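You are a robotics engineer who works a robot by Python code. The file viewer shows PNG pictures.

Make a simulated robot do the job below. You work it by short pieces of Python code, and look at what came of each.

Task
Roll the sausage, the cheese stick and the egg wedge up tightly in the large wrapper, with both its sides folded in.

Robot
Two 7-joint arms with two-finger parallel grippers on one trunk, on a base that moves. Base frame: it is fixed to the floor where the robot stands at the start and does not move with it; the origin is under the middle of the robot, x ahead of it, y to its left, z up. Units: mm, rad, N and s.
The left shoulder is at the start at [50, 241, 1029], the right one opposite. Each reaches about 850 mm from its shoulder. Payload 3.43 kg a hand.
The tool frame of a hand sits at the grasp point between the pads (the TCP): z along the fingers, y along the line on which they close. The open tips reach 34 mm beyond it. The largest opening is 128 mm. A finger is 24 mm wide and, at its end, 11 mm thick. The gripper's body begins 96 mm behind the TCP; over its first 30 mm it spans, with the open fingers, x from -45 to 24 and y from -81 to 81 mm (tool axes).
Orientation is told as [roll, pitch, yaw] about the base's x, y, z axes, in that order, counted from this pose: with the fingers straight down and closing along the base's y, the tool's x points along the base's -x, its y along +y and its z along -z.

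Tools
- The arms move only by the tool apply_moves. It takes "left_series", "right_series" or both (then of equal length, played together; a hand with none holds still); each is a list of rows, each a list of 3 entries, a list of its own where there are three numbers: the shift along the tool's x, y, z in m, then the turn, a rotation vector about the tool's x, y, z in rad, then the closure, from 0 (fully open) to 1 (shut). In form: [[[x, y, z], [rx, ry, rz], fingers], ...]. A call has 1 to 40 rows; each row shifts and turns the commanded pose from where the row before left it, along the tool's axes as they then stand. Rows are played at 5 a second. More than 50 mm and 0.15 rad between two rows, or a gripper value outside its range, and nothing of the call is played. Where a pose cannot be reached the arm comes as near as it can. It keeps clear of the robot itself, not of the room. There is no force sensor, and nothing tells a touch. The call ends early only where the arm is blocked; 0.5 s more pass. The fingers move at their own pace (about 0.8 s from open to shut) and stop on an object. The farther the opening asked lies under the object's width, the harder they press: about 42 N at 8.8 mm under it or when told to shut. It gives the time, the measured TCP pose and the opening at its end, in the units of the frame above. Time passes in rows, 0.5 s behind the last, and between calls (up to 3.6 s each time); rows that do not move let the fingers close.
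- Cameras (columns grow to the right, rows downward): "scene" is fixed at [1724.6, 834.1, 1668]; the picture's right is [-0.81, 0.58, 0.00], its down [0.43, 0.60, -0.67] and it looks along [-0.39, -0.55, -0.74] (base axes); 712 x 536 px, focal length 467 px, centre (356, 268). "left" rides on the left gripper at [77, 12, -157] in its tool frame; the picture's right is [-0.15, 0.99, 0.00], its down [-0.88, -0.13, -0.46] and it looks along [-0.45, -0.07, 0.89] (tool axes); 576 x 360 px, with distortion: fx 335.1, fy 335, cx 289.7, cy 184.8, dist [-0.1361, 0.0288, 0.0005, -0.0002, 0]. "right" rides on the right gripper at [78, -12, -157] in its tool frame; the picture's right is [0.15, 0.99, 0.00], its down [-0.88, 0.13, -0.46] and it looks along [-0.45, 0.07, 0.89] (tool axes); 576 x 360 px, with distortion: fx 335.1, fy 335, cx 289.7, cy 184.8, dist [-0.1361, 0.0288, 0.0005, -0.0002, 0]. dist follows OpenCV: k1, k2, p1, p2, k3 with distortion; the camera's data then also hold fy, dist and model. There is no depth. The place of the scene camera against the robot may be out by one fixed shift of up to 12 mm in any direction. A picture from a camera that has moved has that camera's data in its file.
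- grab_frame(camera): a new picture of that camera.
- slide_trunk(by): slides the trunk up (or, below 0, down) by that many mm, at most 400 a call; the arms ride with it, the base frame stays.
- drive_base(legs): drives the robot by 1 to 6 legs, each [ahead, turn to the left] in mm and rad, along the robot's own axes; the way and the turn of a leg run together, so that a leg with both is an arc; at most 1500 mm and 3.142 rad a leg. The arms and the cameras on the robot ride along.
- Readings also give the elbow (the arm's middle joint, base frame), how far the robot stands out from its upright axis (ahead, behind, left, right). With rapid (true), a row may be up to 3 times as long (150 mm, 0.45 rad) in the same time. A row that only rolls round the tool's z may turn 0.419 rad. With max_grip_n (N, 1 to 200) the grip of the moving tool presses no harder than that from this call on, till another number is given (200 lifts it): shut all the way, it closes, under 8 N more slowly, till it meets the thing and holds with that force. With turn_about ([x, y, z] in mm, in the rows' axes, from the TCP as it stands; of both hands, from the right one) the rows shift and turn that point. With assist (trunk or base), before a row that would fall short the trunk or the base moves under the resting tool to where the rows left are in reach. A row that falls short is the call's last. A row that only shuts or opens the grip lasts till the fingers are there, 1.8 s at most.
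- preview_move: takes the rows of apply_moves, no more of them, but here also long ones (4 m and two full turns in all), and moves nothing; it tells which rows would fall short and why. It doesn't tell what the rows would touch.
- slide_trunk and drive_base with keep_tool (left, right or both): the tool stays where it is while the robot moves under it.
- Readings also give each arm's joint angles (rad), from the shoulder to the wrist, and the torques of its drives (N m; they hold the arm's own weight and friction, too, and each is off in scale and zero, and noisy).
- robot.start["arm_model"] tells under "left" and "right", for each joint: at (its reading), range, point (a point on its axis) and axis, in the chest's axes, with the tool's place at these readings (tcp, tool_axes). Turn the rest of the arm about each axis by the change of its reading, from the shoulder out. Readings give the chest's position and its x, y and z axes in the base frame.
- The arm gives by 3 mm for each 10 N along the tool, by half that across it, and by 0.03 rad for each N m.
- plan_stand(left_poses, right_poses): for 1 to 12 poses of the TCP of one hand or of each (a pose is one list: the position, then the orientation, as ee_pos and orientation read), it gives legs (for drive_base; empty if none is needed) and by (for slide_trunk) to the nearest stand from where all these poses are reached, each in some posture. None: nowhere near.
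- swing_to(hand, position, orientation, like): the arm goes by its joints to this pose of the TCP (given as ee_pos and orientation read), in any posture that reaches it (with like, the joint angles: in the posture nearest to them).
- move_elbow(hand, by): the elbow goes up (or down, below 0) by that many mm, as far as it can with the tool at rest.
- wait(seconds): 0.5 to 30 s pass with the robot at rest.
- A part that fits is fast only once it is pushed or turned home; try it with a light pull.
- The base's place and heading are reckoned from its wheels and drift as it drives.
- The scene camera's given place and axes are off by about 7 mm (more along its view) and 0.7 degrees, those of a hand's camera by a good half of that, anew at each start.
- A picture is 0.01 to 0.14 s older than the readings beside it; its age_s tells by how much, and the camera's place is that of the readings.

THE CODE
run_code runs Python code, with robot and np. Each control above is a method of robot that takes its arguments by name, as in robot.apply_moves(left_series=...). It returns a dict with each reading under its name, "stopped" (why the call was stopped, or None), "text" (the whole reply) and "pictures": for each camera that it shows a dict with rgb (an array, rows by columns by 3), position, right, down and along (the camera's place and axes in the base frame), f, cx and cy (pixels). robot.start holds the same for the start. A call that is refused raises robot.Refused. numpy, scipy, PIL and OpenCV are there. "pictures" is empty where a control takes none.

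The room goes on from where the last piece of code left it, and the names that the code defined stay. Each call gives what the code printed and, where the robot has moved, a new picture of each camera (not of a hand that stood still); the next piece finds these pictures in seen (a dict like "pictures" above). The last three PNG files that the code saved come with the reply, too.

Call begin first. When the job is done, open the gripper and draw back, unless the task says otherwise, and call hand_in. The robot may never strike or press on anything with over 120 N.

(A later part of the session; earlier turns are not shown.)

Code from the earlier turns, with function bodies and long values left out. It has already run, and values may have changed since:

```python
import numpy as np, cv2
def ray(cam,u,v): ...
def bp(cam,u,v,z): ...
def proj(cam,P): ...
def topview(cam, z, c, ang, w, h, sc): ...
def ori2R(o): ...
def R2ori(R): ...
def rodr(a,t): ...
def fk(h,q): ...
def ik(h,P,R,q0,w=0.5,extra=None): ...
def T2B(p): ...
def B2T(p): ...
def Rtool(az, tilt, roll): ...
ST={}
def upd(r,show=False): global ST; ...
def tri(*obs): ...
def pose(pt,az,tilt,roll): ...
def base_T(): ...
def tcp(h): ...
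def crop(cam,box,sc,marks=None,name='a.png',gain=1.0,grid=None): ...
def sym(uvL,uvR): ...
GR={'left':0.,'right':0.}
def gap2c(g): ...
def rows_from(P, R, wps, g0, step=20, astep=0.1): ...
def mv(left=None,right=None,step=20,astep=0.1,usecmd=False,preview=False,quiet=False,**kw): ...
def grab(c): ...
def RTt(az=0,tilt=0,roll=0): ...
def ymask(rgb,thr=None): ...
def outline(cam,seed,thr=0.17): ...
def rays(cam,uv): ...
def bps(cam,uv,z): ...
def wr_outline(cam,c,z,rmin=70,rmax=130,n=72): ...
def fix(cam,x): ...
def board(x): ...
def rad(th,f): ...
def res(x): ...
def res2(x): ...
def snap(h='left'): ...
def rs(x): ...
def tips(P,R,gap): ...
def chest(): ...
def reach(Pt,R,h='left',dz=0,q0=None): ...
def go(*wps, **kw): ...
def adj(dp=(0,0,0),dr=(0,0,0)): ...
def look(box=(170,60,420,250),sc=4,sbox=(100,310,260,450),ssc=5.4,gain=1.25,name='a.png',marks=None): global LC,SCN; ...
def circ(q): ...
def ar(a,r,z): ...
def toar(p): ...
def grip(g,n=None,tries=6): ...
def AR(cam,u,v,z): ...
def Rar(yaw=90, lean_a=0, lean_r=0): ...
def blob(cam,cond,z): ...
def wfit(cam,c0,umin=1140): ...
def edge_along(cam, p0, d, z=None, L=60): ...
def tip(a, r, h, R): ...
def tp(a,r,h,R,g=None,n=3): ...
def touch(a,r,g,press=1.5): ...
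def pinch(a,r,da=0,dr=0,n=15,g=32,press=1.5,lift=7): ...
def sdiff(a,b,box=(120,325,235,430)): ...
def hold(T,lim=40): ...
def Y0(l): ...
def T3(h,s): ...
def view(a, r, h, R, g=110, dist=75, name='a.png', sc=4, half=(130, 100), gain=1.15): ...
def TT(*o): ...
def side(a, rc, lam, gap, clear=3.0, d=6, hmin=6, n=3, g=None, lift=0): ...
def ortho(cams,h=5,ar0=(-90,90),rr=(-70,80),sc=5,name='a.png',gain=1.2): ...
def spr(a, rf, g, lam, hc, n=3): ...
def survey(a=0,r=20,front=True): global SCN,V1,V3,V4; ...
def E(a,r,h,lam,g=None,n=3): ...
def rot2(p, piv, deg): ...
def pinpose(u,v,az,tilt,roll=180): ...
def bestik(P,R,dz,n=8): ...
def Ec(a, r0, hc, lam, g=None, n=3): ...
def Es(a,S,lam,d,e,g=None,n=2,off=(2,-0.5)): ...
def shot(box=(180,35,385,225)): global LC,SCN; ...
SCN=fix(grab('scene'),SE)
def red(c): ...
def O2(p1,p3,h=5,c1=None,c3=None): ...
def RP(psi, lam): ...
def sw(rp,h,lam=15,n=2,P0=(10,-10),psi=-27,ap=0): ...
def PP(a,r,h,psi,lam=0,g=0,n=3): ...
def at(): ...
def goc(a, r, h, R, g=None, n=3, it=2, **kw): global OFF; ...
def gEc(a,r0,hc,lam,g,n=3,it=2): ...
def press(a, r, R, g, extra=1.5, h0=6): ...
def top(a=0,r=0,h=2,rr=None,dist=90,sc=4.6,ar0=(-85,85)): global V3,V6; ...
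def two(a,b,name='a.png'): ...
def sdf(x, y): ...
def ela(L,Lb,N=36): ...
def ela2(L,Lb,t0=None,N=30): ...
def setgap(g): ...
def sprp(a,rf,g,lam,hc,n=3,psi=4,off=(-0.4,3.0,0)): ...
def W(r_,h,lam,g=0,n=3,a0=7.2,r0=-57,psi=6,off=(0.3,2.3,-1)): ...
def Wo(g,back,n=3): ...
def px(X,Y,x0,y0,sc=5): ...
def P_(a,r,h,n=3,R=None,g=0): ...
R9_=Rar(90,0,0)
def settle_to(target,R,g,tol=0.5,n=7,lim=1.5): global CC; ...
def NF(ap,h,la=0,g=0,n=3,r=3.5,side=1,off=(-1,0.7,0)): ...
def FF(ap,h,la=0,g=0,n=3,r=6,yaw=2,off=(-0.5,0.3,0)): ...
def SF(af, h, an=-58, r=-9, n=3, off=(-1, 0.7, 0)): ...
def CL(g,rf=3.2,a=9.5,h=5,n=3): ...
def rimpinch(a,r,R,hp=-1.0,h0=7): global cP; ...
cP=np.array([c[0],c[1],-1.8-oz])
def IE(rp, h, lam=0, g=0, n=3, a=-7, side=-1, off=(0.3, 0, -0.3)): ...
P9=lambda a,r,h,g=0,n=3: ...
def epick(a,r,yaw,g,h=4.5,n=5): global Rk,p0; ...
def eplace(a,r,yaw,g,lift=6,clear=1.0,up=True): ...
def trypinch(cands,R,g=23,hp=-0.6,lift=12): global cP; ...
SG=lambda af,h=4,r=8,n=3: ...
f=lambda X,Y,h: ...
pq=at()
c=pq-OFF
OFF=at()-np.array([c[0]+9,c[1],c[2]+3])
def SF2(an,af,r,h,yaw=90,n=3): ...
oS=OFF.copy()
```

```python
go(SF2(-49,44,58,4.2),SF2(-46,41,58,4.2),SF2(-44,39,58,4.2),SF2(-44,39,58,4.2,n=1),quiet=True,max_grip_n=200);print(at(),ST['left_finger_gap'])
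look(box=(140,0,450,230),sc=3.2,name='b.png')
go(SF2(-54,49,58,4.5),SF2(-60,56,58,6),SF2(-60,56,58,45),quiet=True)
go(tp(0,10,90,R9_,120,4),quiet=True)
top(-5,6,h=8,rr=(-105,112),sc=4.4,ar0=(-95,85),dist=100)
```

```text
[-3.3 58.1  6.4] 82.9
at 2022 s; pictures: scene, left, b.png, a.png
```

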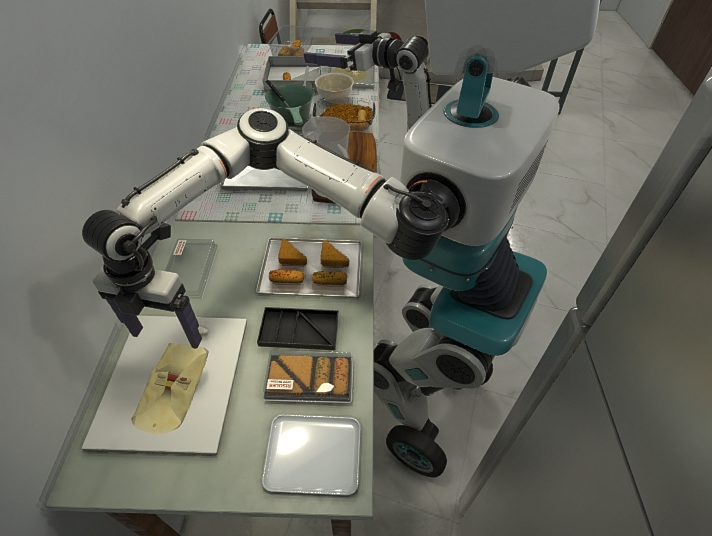

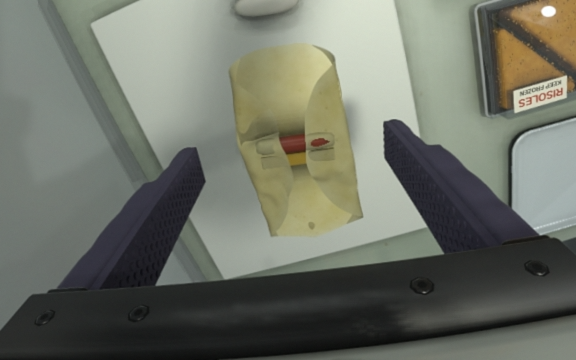

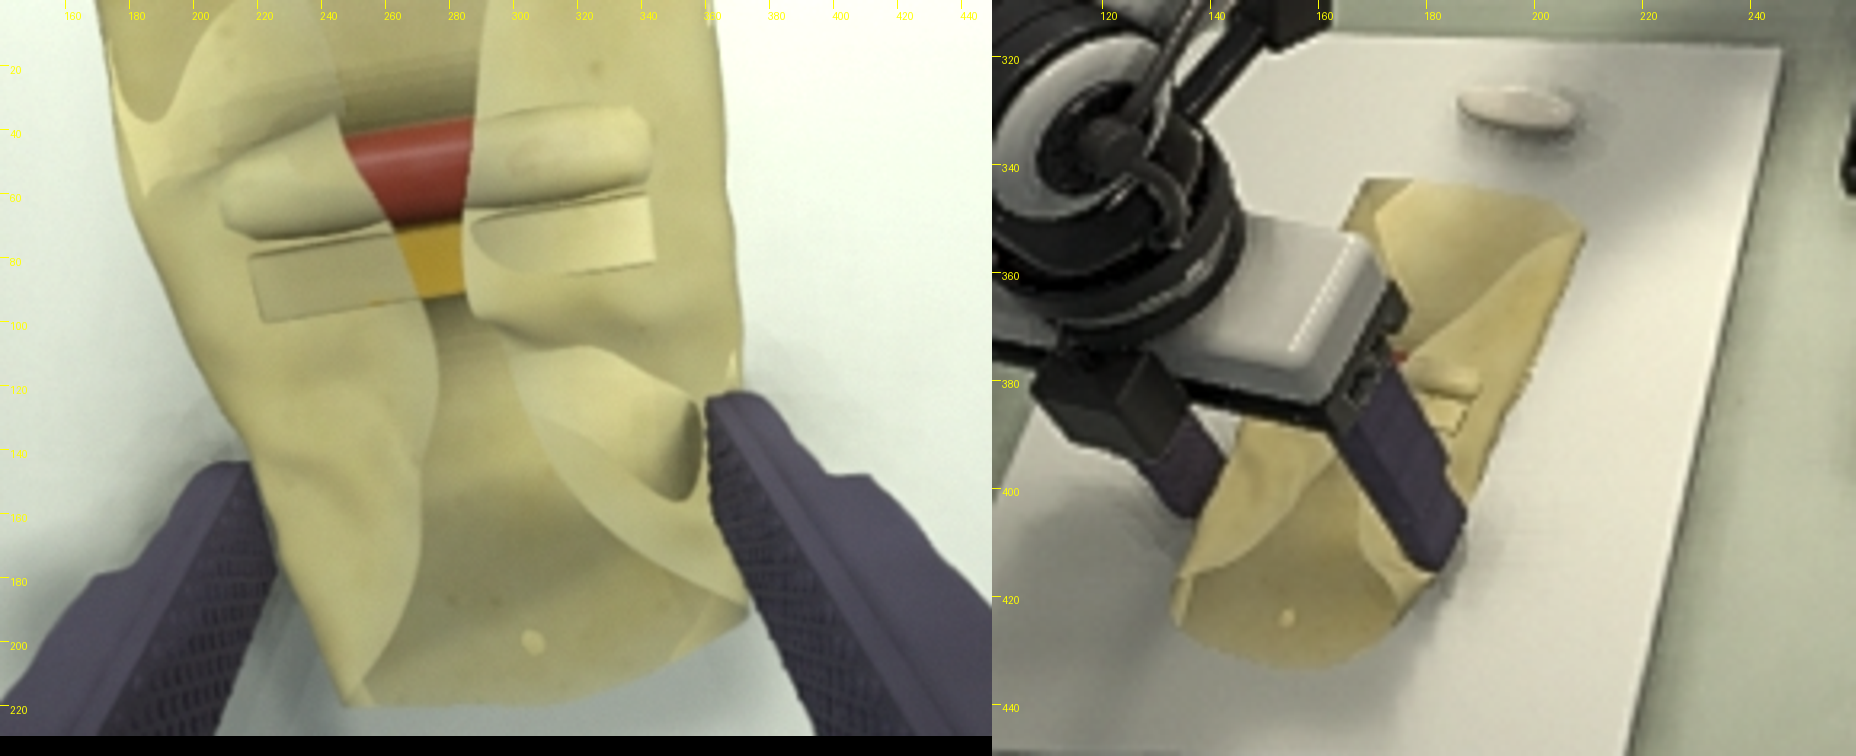

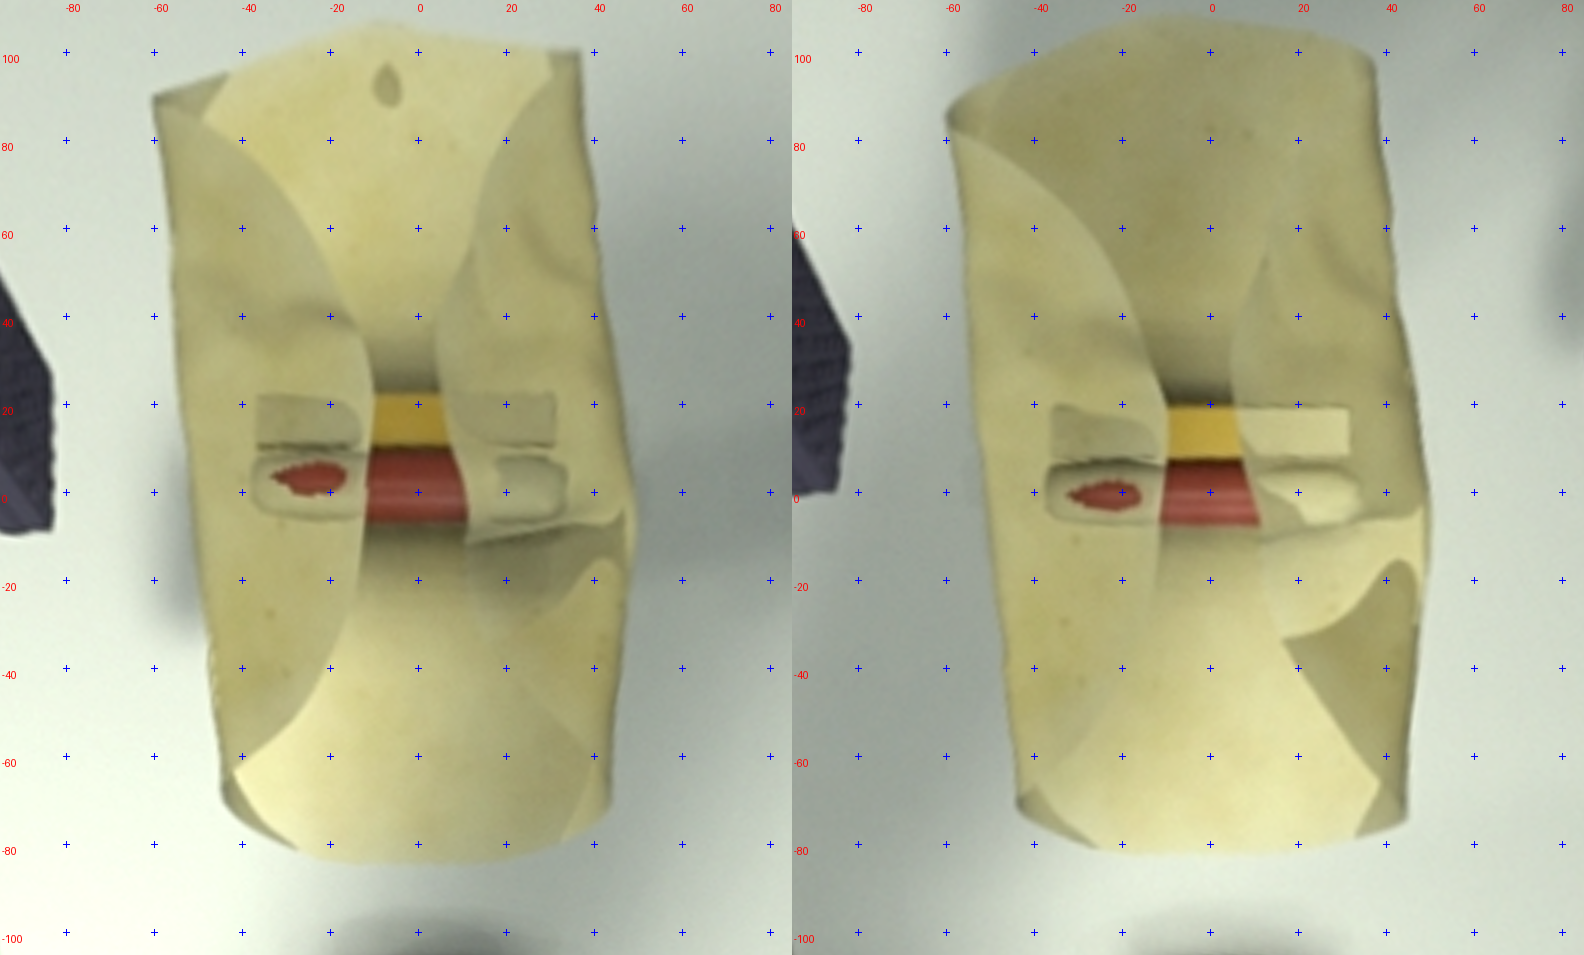

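```python
go(tp(-2,-36,45,R9_,112,4),quiet=True);setgap(112)
goc(-2,-36,20,R9_,112,n=3,it=1)
goc(-2,-36,4.5,R9_,112,n=4,it=2);oS=OFF.copy()
go(SF2(-51,49,-36,4.2),SF2(-46,44,-36,4.2),SF2(-42,40,-36,4.2),SF2(-39,38,-36,4.2),SF2(-39,38,-36,4.2,n=1),quiet=True,max_grip_n=200);print(at(),ST['left_finger_gap'])
look(box=(140,40,450,270),sc=3.2,name='b.png')
go(SF2(-50,48,-36,4.5),SF2(-57,55,-36,6),SF2(-57,55,-36,45),quiet=True)
go(tp(0,10,90,R9_,120,4),quiet=True)
top(-5,0,h=8,rr=(-135,112),sc=4.0,ar0=(-85,80),dist=110)
```

```text
gap set 112.0
at [ -4.3 -36.5  21.5] off [-0.9 -2.   0.2] gap 112.0
at [ -0.5 -36.3   4.8] off [ 1.1 -0.7 -0.6] gap 112.0
[ -1.8 -37.2   5.1] 76.7
at 2037 s; pictures: scene, left, b.png, a.png
```

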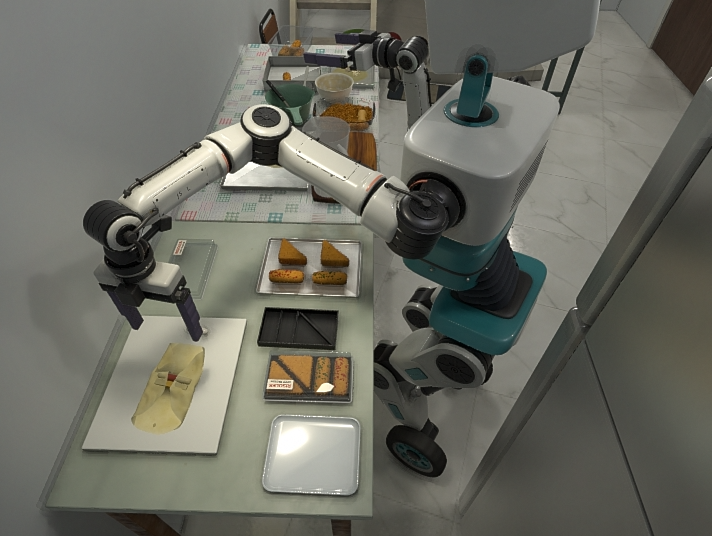

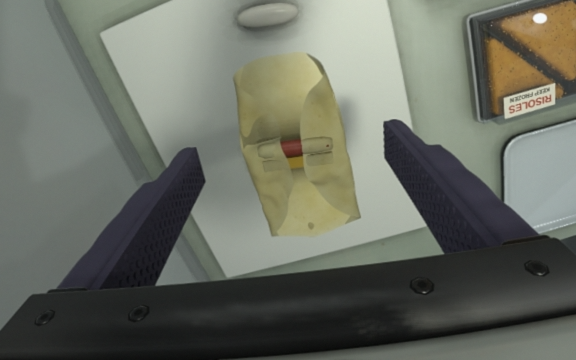

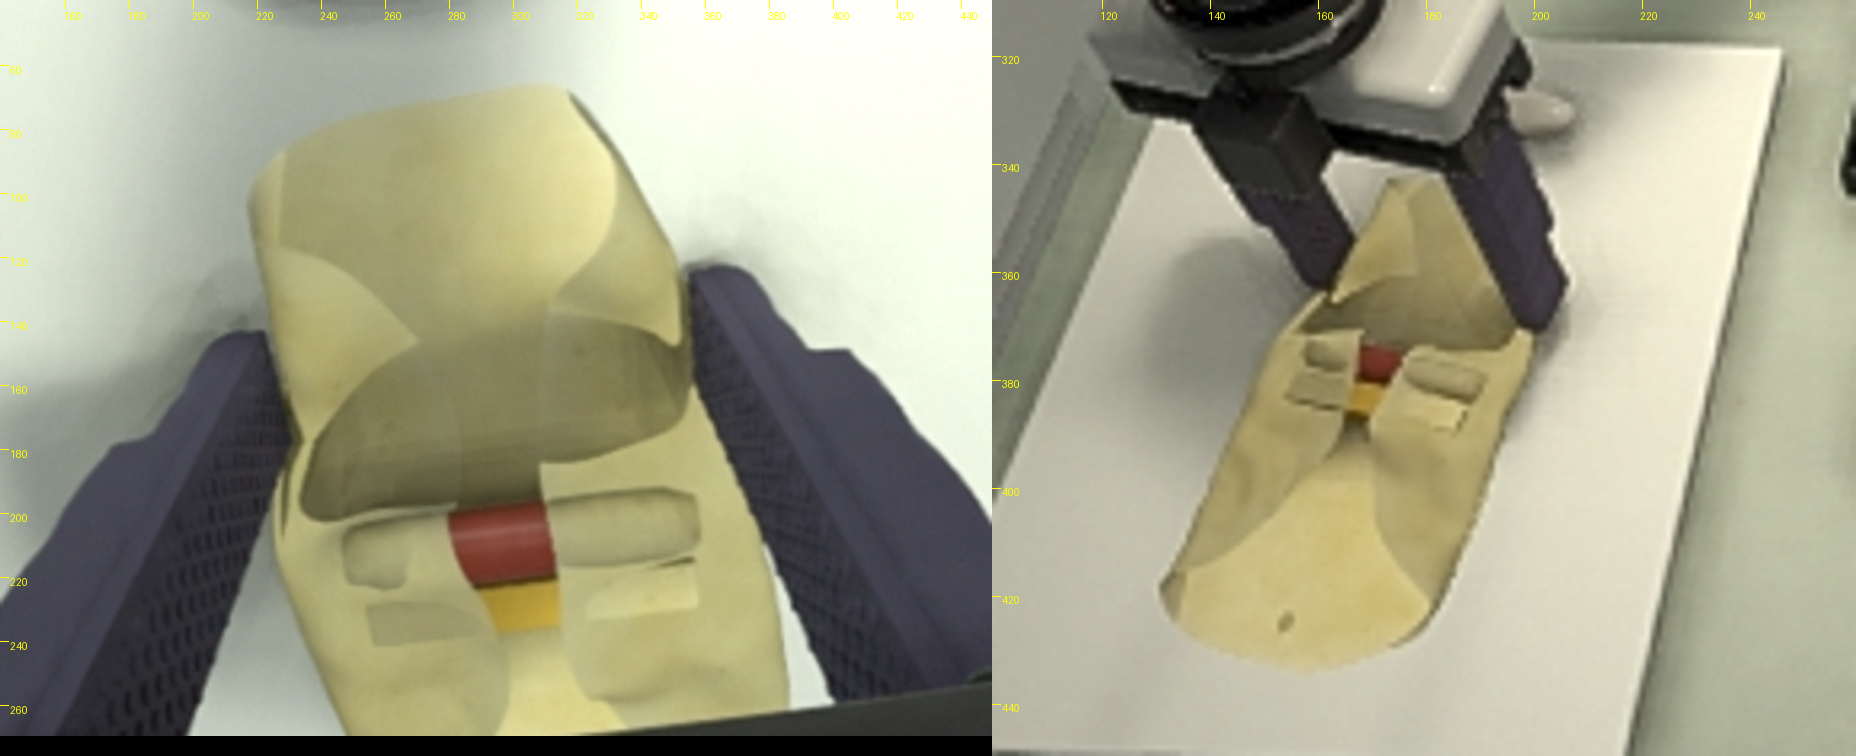

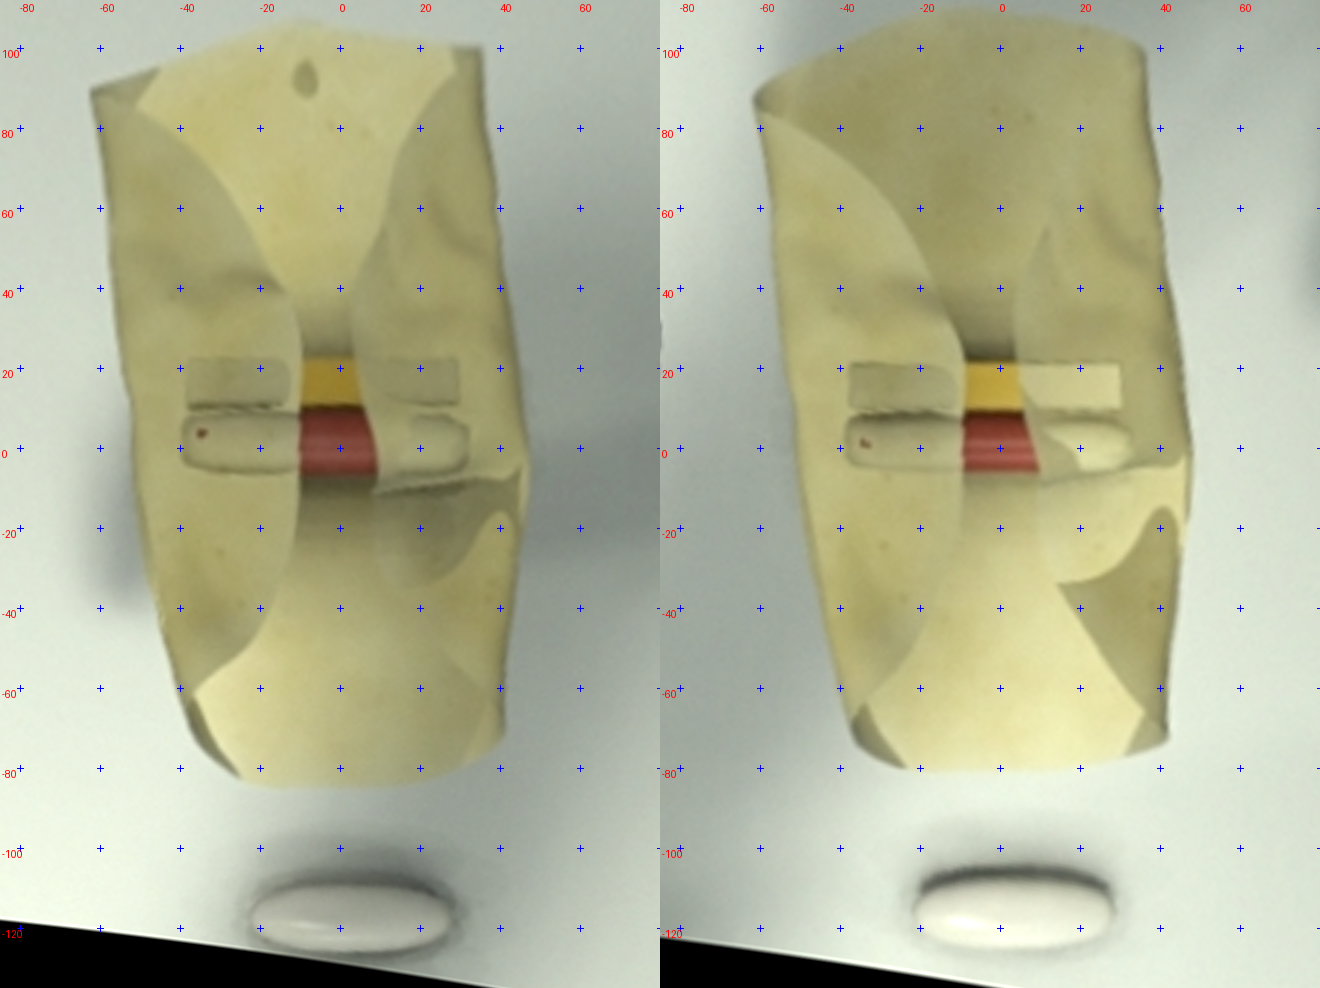

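```python
go(tp(2,-100,95,R9_,60,4),quiet=True)
go(tp(2,-116,95,Y0(0),40,3),quiet=True,astep=0.14)
setgap(29)
goc(2.5,-116.5,24,Y0(0),29,n=4)
goc(2.5,-116.5,8,Y0(0),29,n=4)
settle_to([2.5,-116.5,4.8],Y0(0),29)
look(box=(190,60,400,230),sbox=(120,290,280,430),name='b.png')
go(tp(*CC,Y0(0),21,3),quiet=True)
grip(0,4,tries=12);pe=at();print(pe)
c=pe-OFF
go(tp(c[0],c[1],c[2]+30,Y0(0),0,4),quiet=True)
goc(-4,12.5,pe[2]+22,Y0(0),0,n=7)
look(box=(190,60,400,230))
```

```text
gap set 29.0
at [   2.  -118.5   23.4] off [-0.5 -3.7  0.6] gap 29.0
at [   3.9 -115.8    8.2] off [ 0.  -1.4  1.1] gap 29.0
settled [   1.9 -116.4    3.8]
gap 15.6
[   2.2 -115.8    3.9]
at [-4.9 11.9 25.7] off [-2.2 -3.5  1.7] gap 15.6
at 2054 s; pictures: scene, left, b.png, a.png
```

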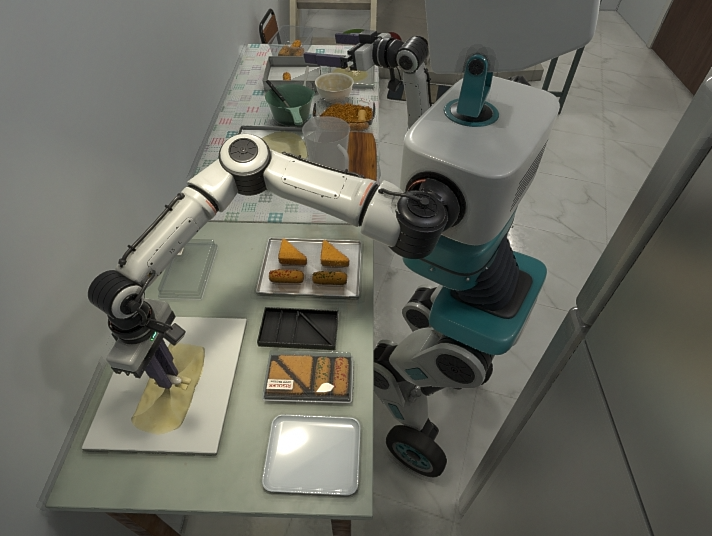

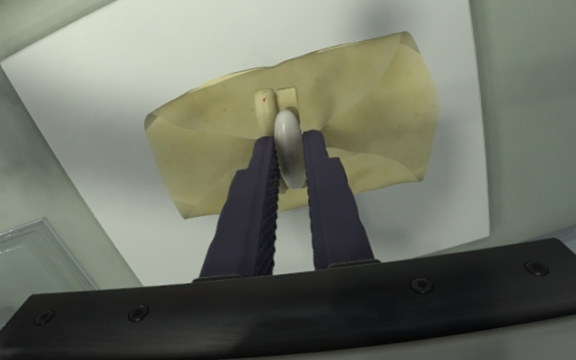

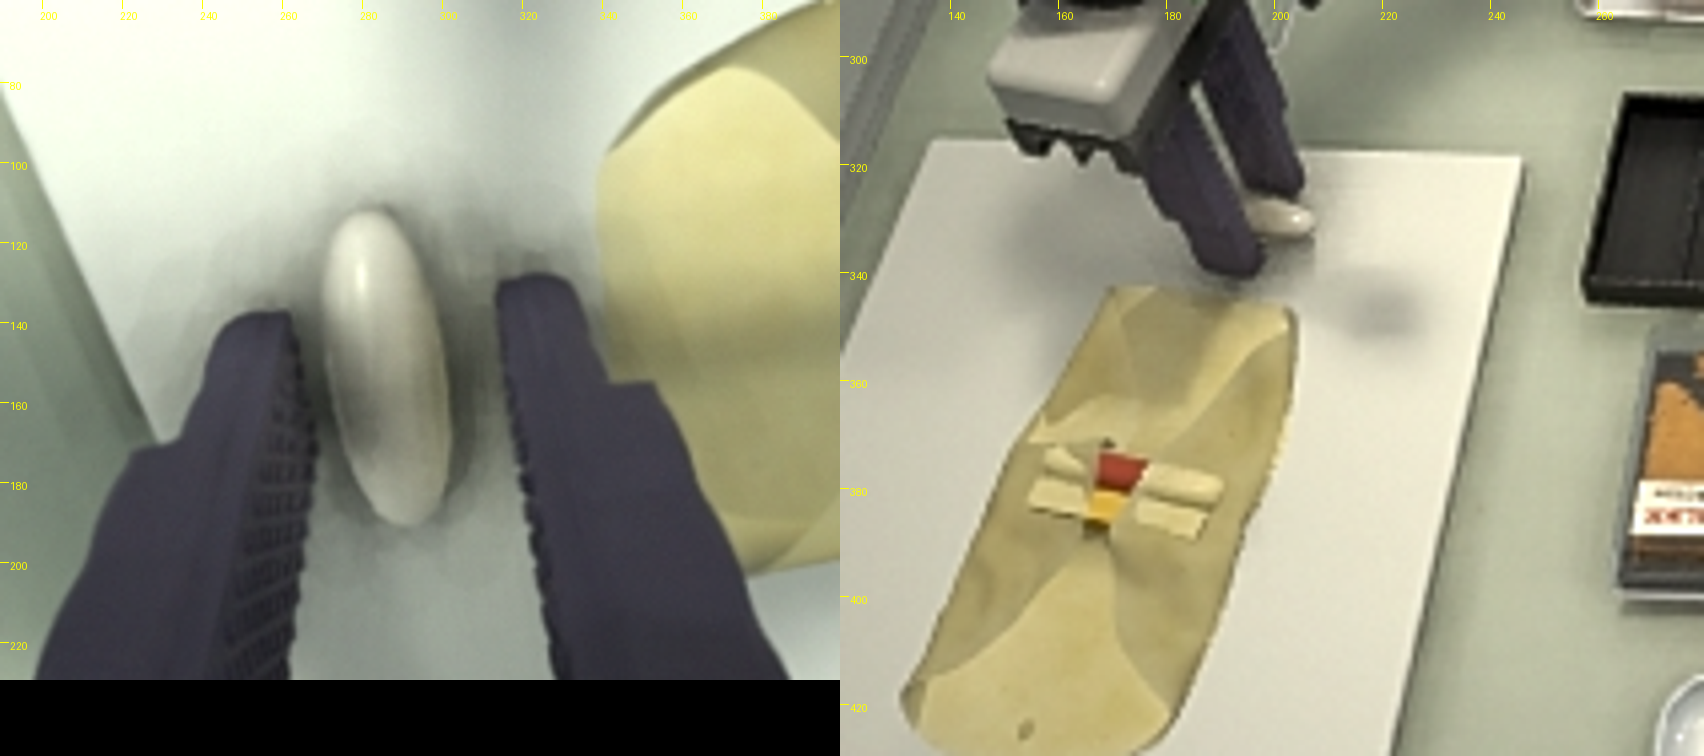

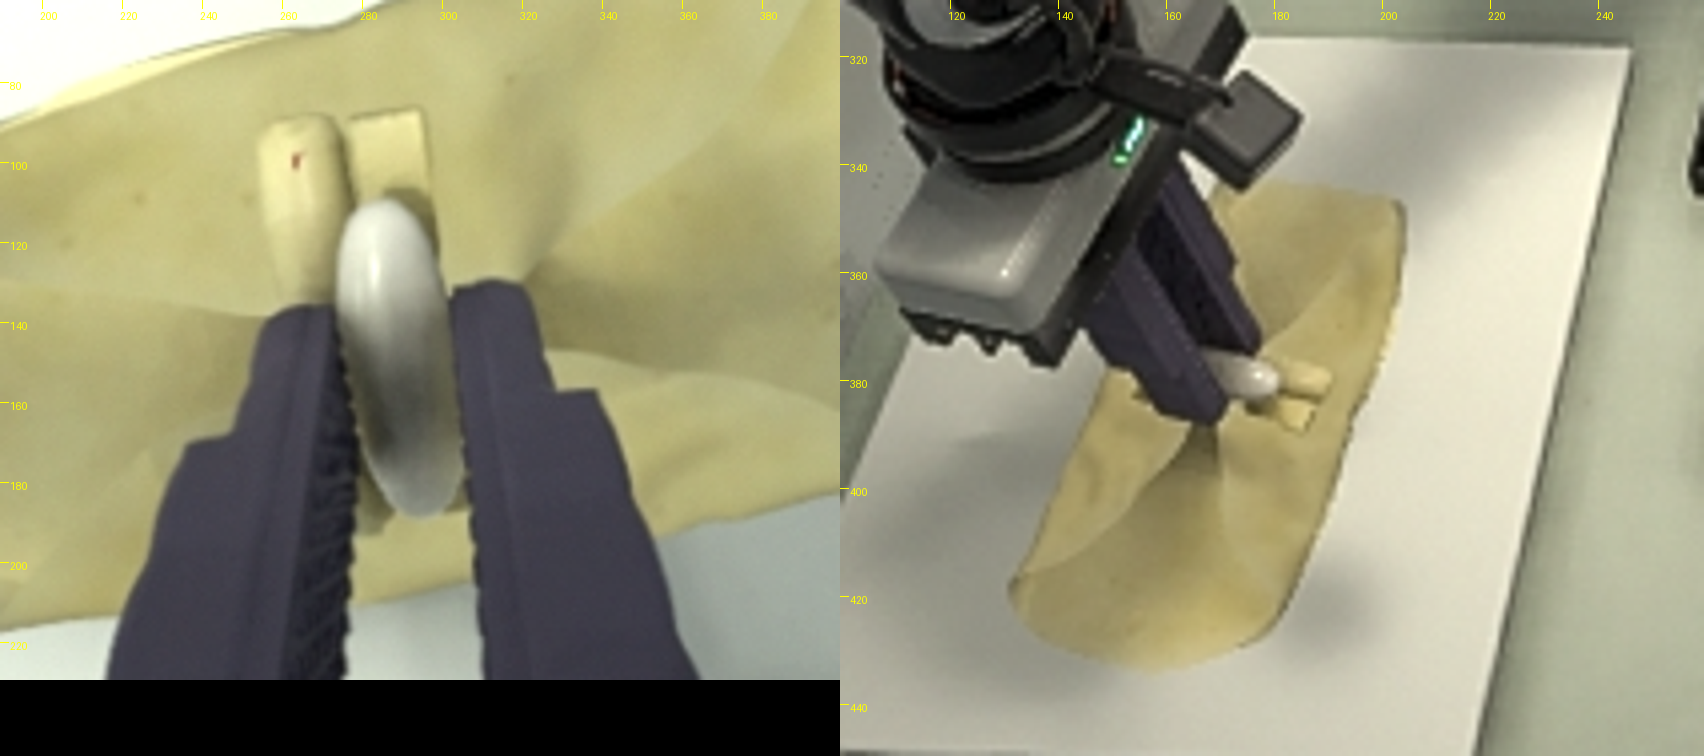

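```python
settle_to([-4.5,11.3,18.2],Y0(0),0,lim=1.3,n=10)
look(box=(190,60,400,230),name='b.png')
grip(21,5,tries=4)
upd(robot.wait(seconds=1))
setgap(27)
go(tp(CC[0],CC[1],50,Y0(0),27,4),quiet=True)
go(tp(5,12,65,Y0(0),70,3),quiet=True)
upd(robot.wait(seconds=2))
look(box=(170,20,420,200))
```

```text
settled [-3.9 10.8 17.1]
gap 20.5
gap set 26.6
at 2065 s; pictures: scene, left, b.png, a.png
```

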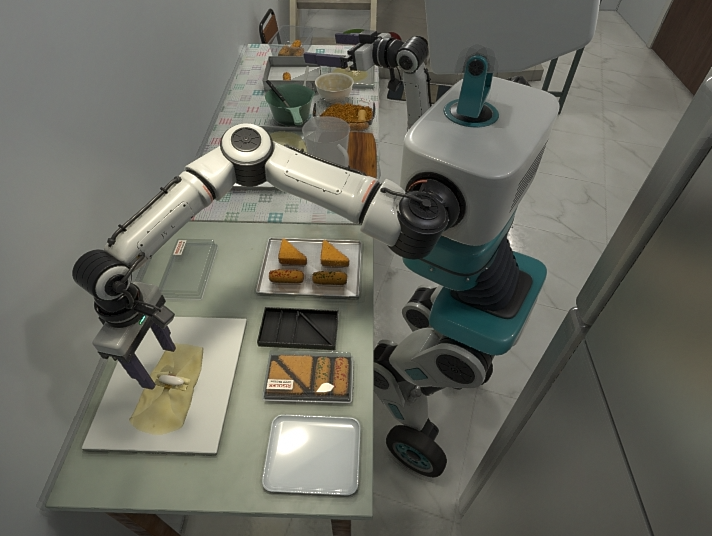

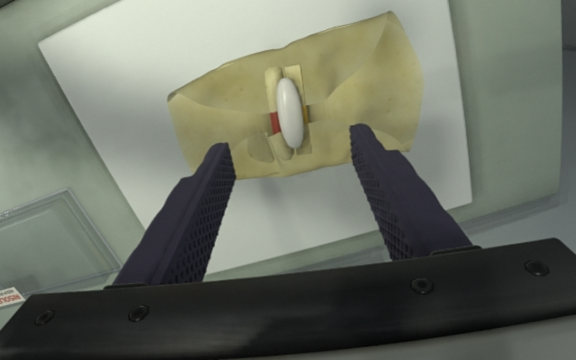

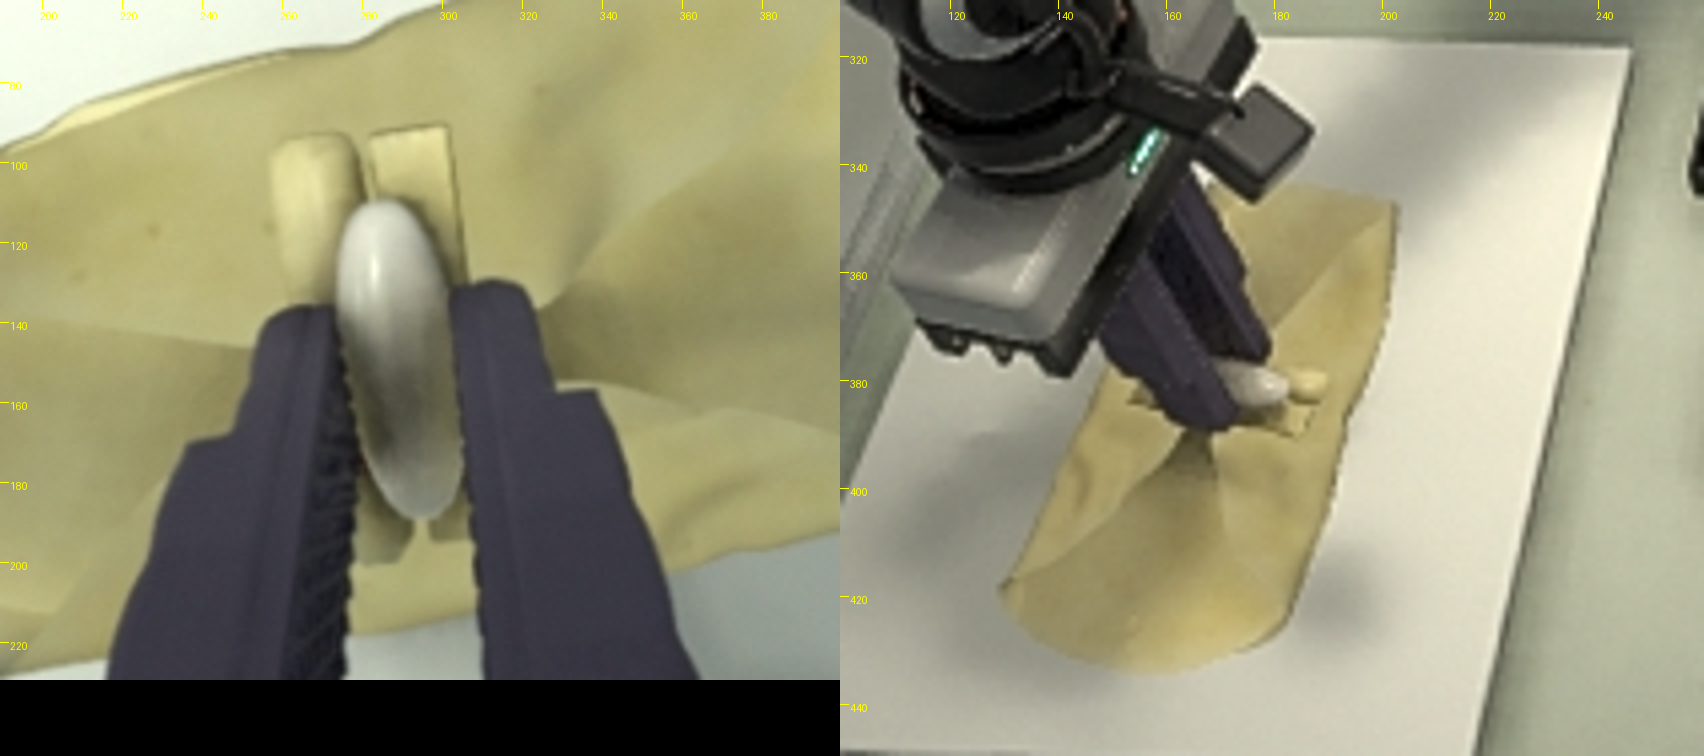

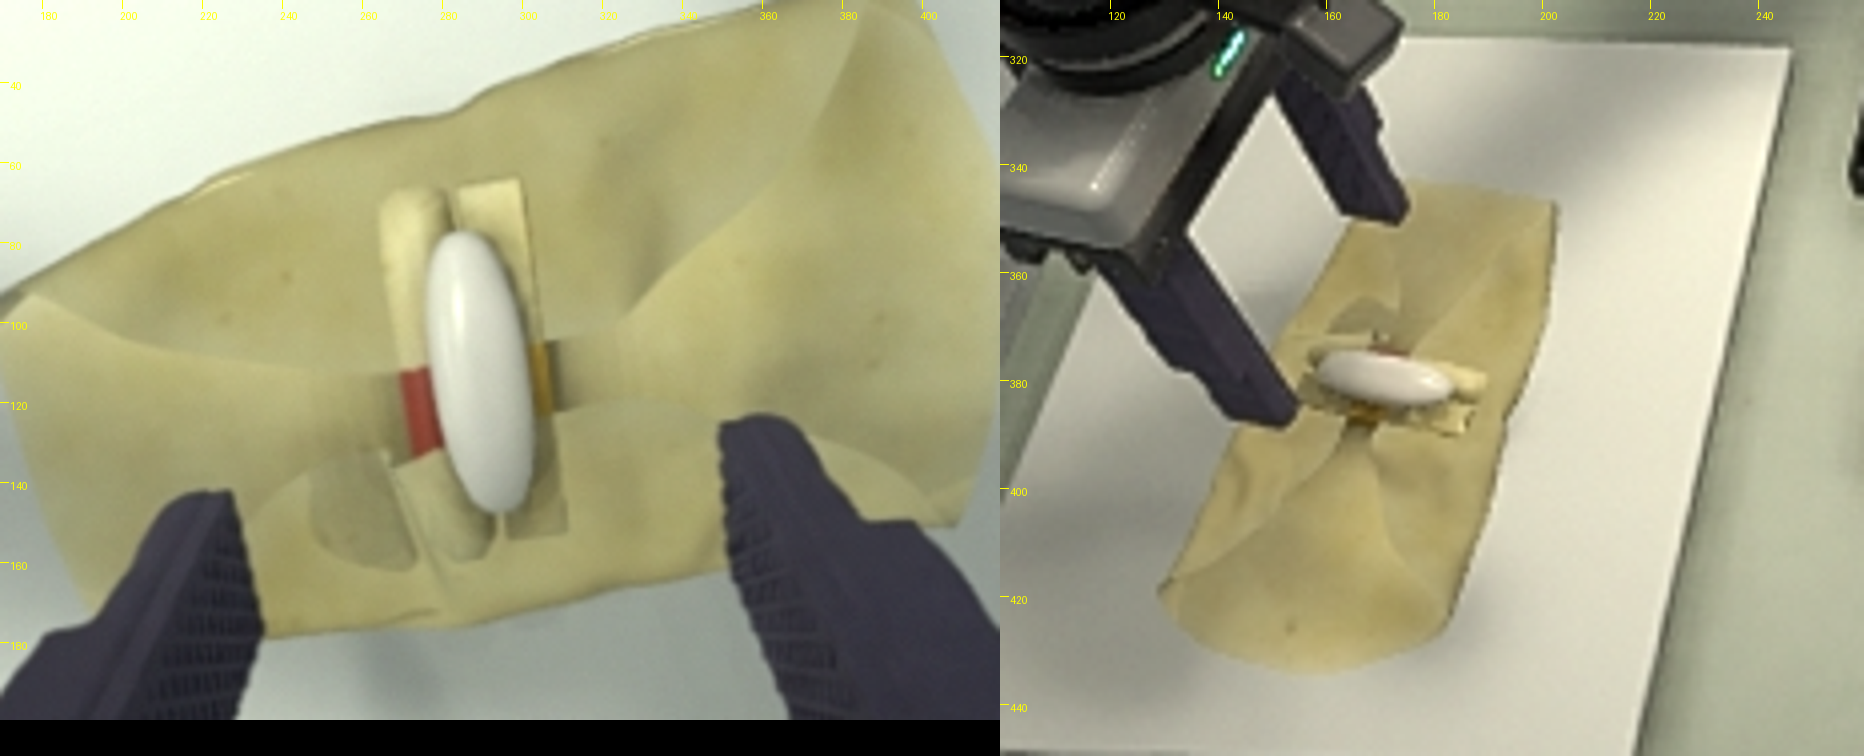

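```python
go(tp(0,-20,95,Y0(0),70,3),quiet=True)
go(tp(0,-40,95,R9_,70,3),quiet=True,astep=0.14)
Rr=Rar(90,0,-4)
go(tp(0,-70,45,Rr,90,4),quiet=True)
LC=snap()
ortho([LC],h=1,rr=(-110,-10),ar0=(-60,60),sc=6,name='b.png')
for lam in (-25,-35,-42):
    R=Rar(90,0,lam);mv(left=[(T2B(tip(-4,25,40,R)),R,gap2c(90),6)],usecmd=True,preview=True)
```

```text
6 every row is in reach
6 every row is in reach
6 every row is in reach
at 2070 s; pictures: scene, left, b.png
```

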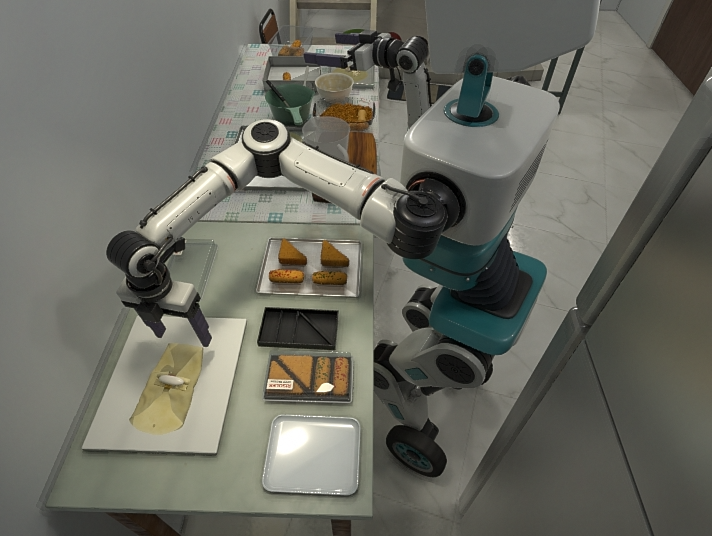

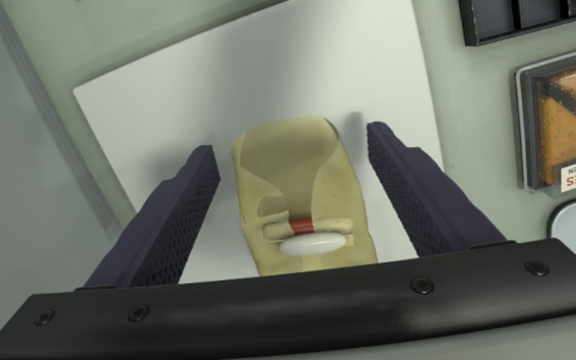

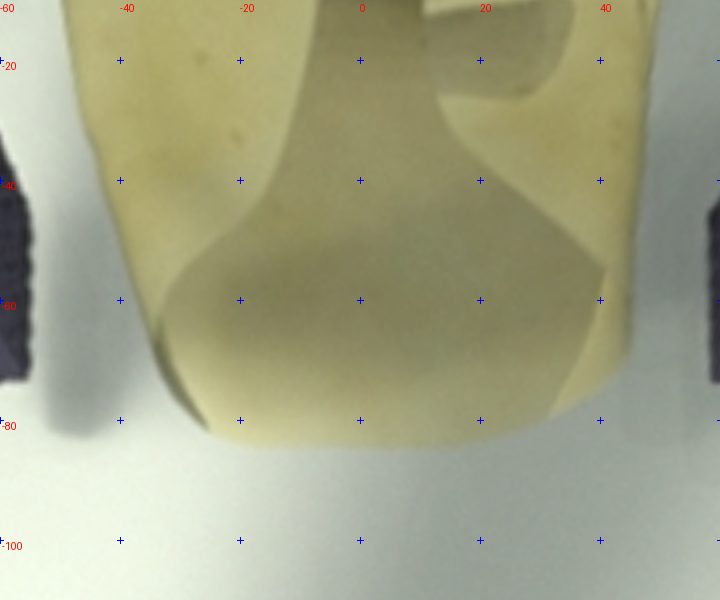

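```python
go(tp(2,-86,25,Rr,23,3),quiet=True)
ok=trypinch([(2,-86.5),(-3,-86),(6,-85),(0,-83)],Rr,hp=-0.8)
go(tp(cP[0],cP[1]+2,cP[2]+13,Rr,0,3),quiet=True);print(ok,at(),ST['left_finger_gap'])
look(box=(170,90,420,290),sc=3.8,sbox=(120,300,250,430),ssc=5.8)
```

```text
gap set 23.0
at [  1.1 -85.1   6.1] off [-1.9 -1.8  2. ] gap 23.0
(2, -86.5) pressed [  2.6 -87.7  -0.2] closed [  3.2 -86.5   1.2] gap 0.2
gap set 23.1
at [ -2.7 -85.5   4.6] off [-1.2 -2.7  1. ] gap 23.1
(-3, -86) pressed [ -3.4 -86.8   0.8] closed [ -3.8 -87.1   0.7] gap 0.0
gap set 23.0
at [  6.4 -84.2   5.6] off [-2.  -3.5  0.1] gap 23.0
(6, -85) pressed [  7.3 -84.6   0.6] closed [  6.5 -83.7  -0.2] gap 2.0
True [  5.8 -82.8  13.3] 2.0
at 2098 s; pictures: scene, left, a.png
```

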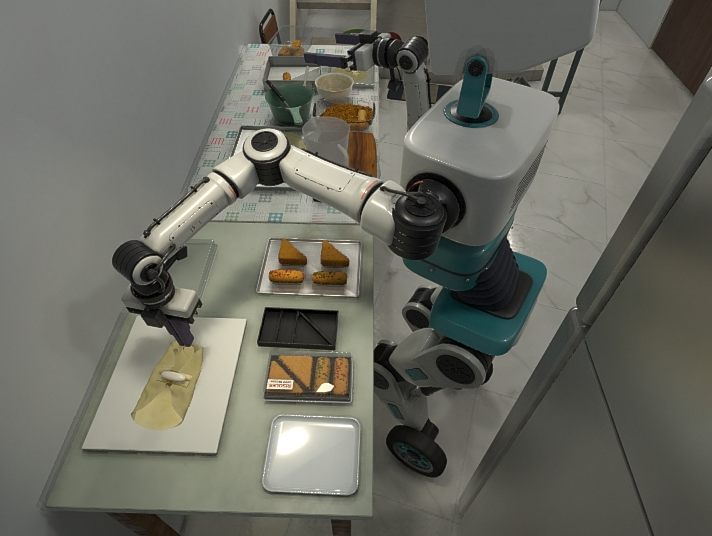

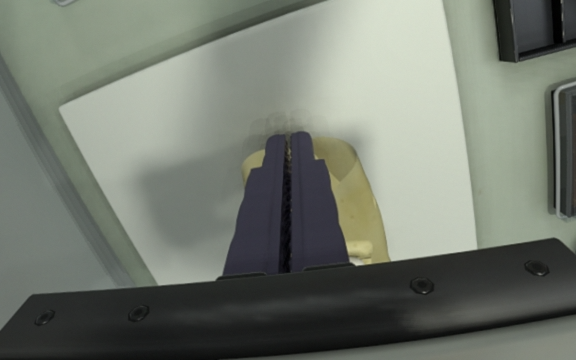

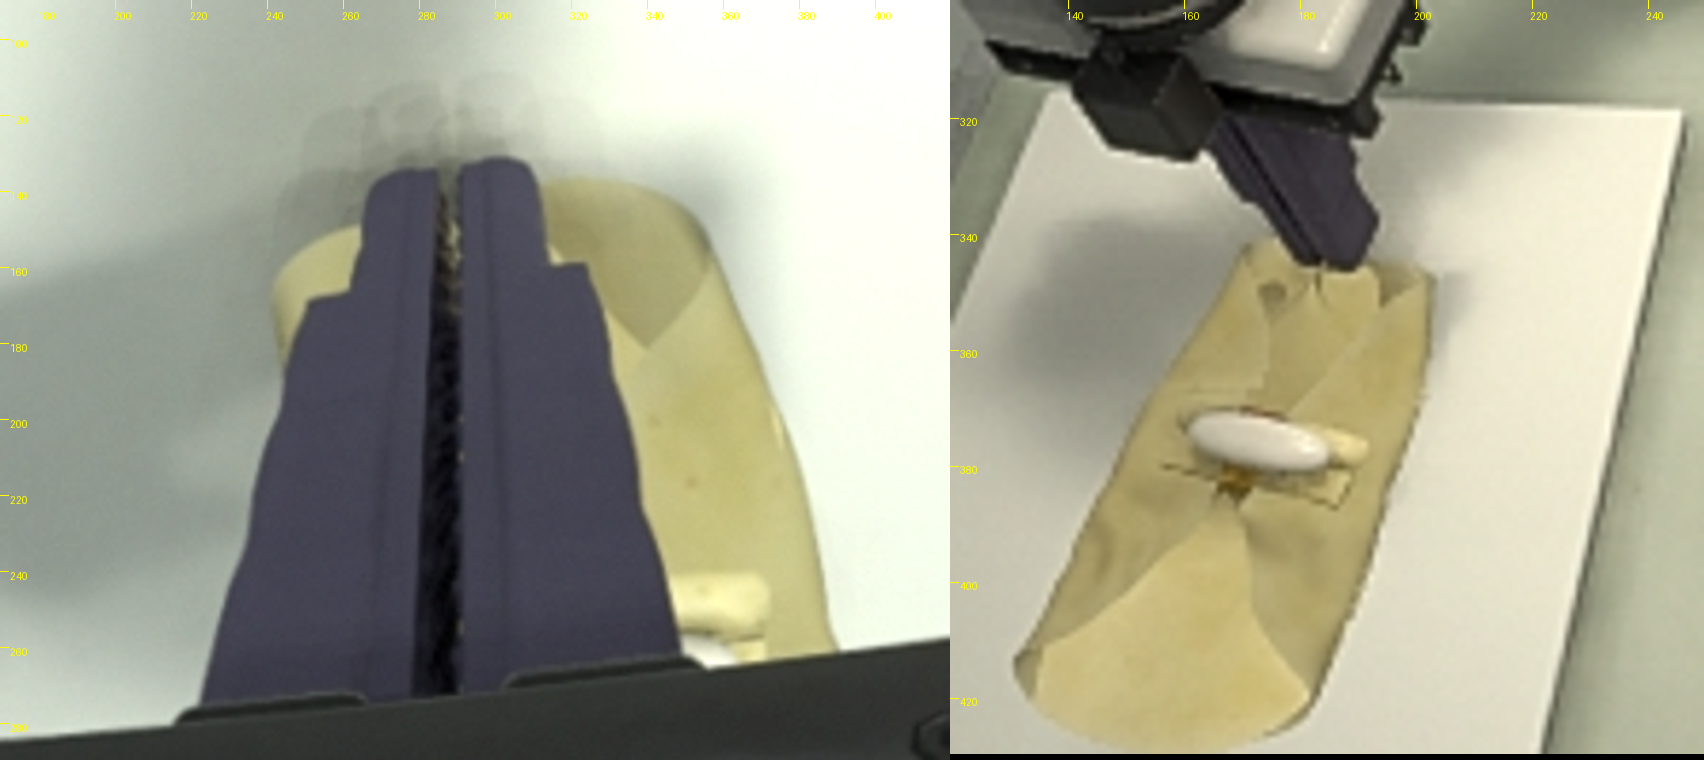

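```python
g_=lambda X,Y,h: np.round(AR(SCN,120+(X-950)/5.8-.5,300+Y/5.8-.5,793.2+h)[:2],1)
print('egg now',g_(1258,440,22),'tips',g_(1187,428,21),g_(1329,453,21),'rear rim',g_(1150,752,1),'corners',g_(1014,662,4),g_(1305,716,4))
g2=lambda X,Y,h: np.round(AR(SCN,100+(X-1000)/5.4-.5,310+Y/5.4-.5,793.2+h)[:2],1)
print('egg before',g2(1385,378,22),'rear rim',g2(1300,672,1))
h_=lambda X,Y,h: np.round(AR(LC,170+X/3.8-.5,90+Y/3.8-.5,793.2+h)[:2],1)
print('S near end',h_(766,600,13),'egg tip',h_(735,655,22),'rim',h_(580,178,8))
```

```text
egg now [-5.5  1.4] tips [20.8  1.8] [-30.9   0.5] rear rim [-11.4 102.4] corners [45.3 84.9] [-56.3  81.9]
egg before [-6.2 10.5] rear rim [-17.8 110.3]
S near end [-36.8  -6.7] egg tip [-29.3  -2.3] rim [-11.8 -87.4]
at 2098 s; pictures: none, as the robot has not moved
```

```python
FE=lambda rp,h,lam,a=3,g=0,n=3: IE(rp,h,lam,g=g,n=n,a=a,side=1,off=(-0.5,-1.2,0.3))
go(FE(-67,22,-7,5),FE(-57,36,-12,4),FE(-44,47,-18,3),quiet=True);print(at(),ST['left_finger_gap'])
look(box=(170,60,420,260),sc=3.8,sbox=(120,300,250,430),ssc=5.8,name='b.png')
go(FE(-30,54,-24,2),FE(-16,56,-30,1),quiet=True);print(at(),ST['left_finger_gap'])
look(box=(170,60,420,260),sc=3.8,sbox=(120,300,250,430),ssc=5.8)
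```

```text
[  4.7 -52.2  51.2] 2.0
[  2.5 -24.9  60.6] 2.0
at 2101 s; pictures: scene, left, b.png, a.png
```

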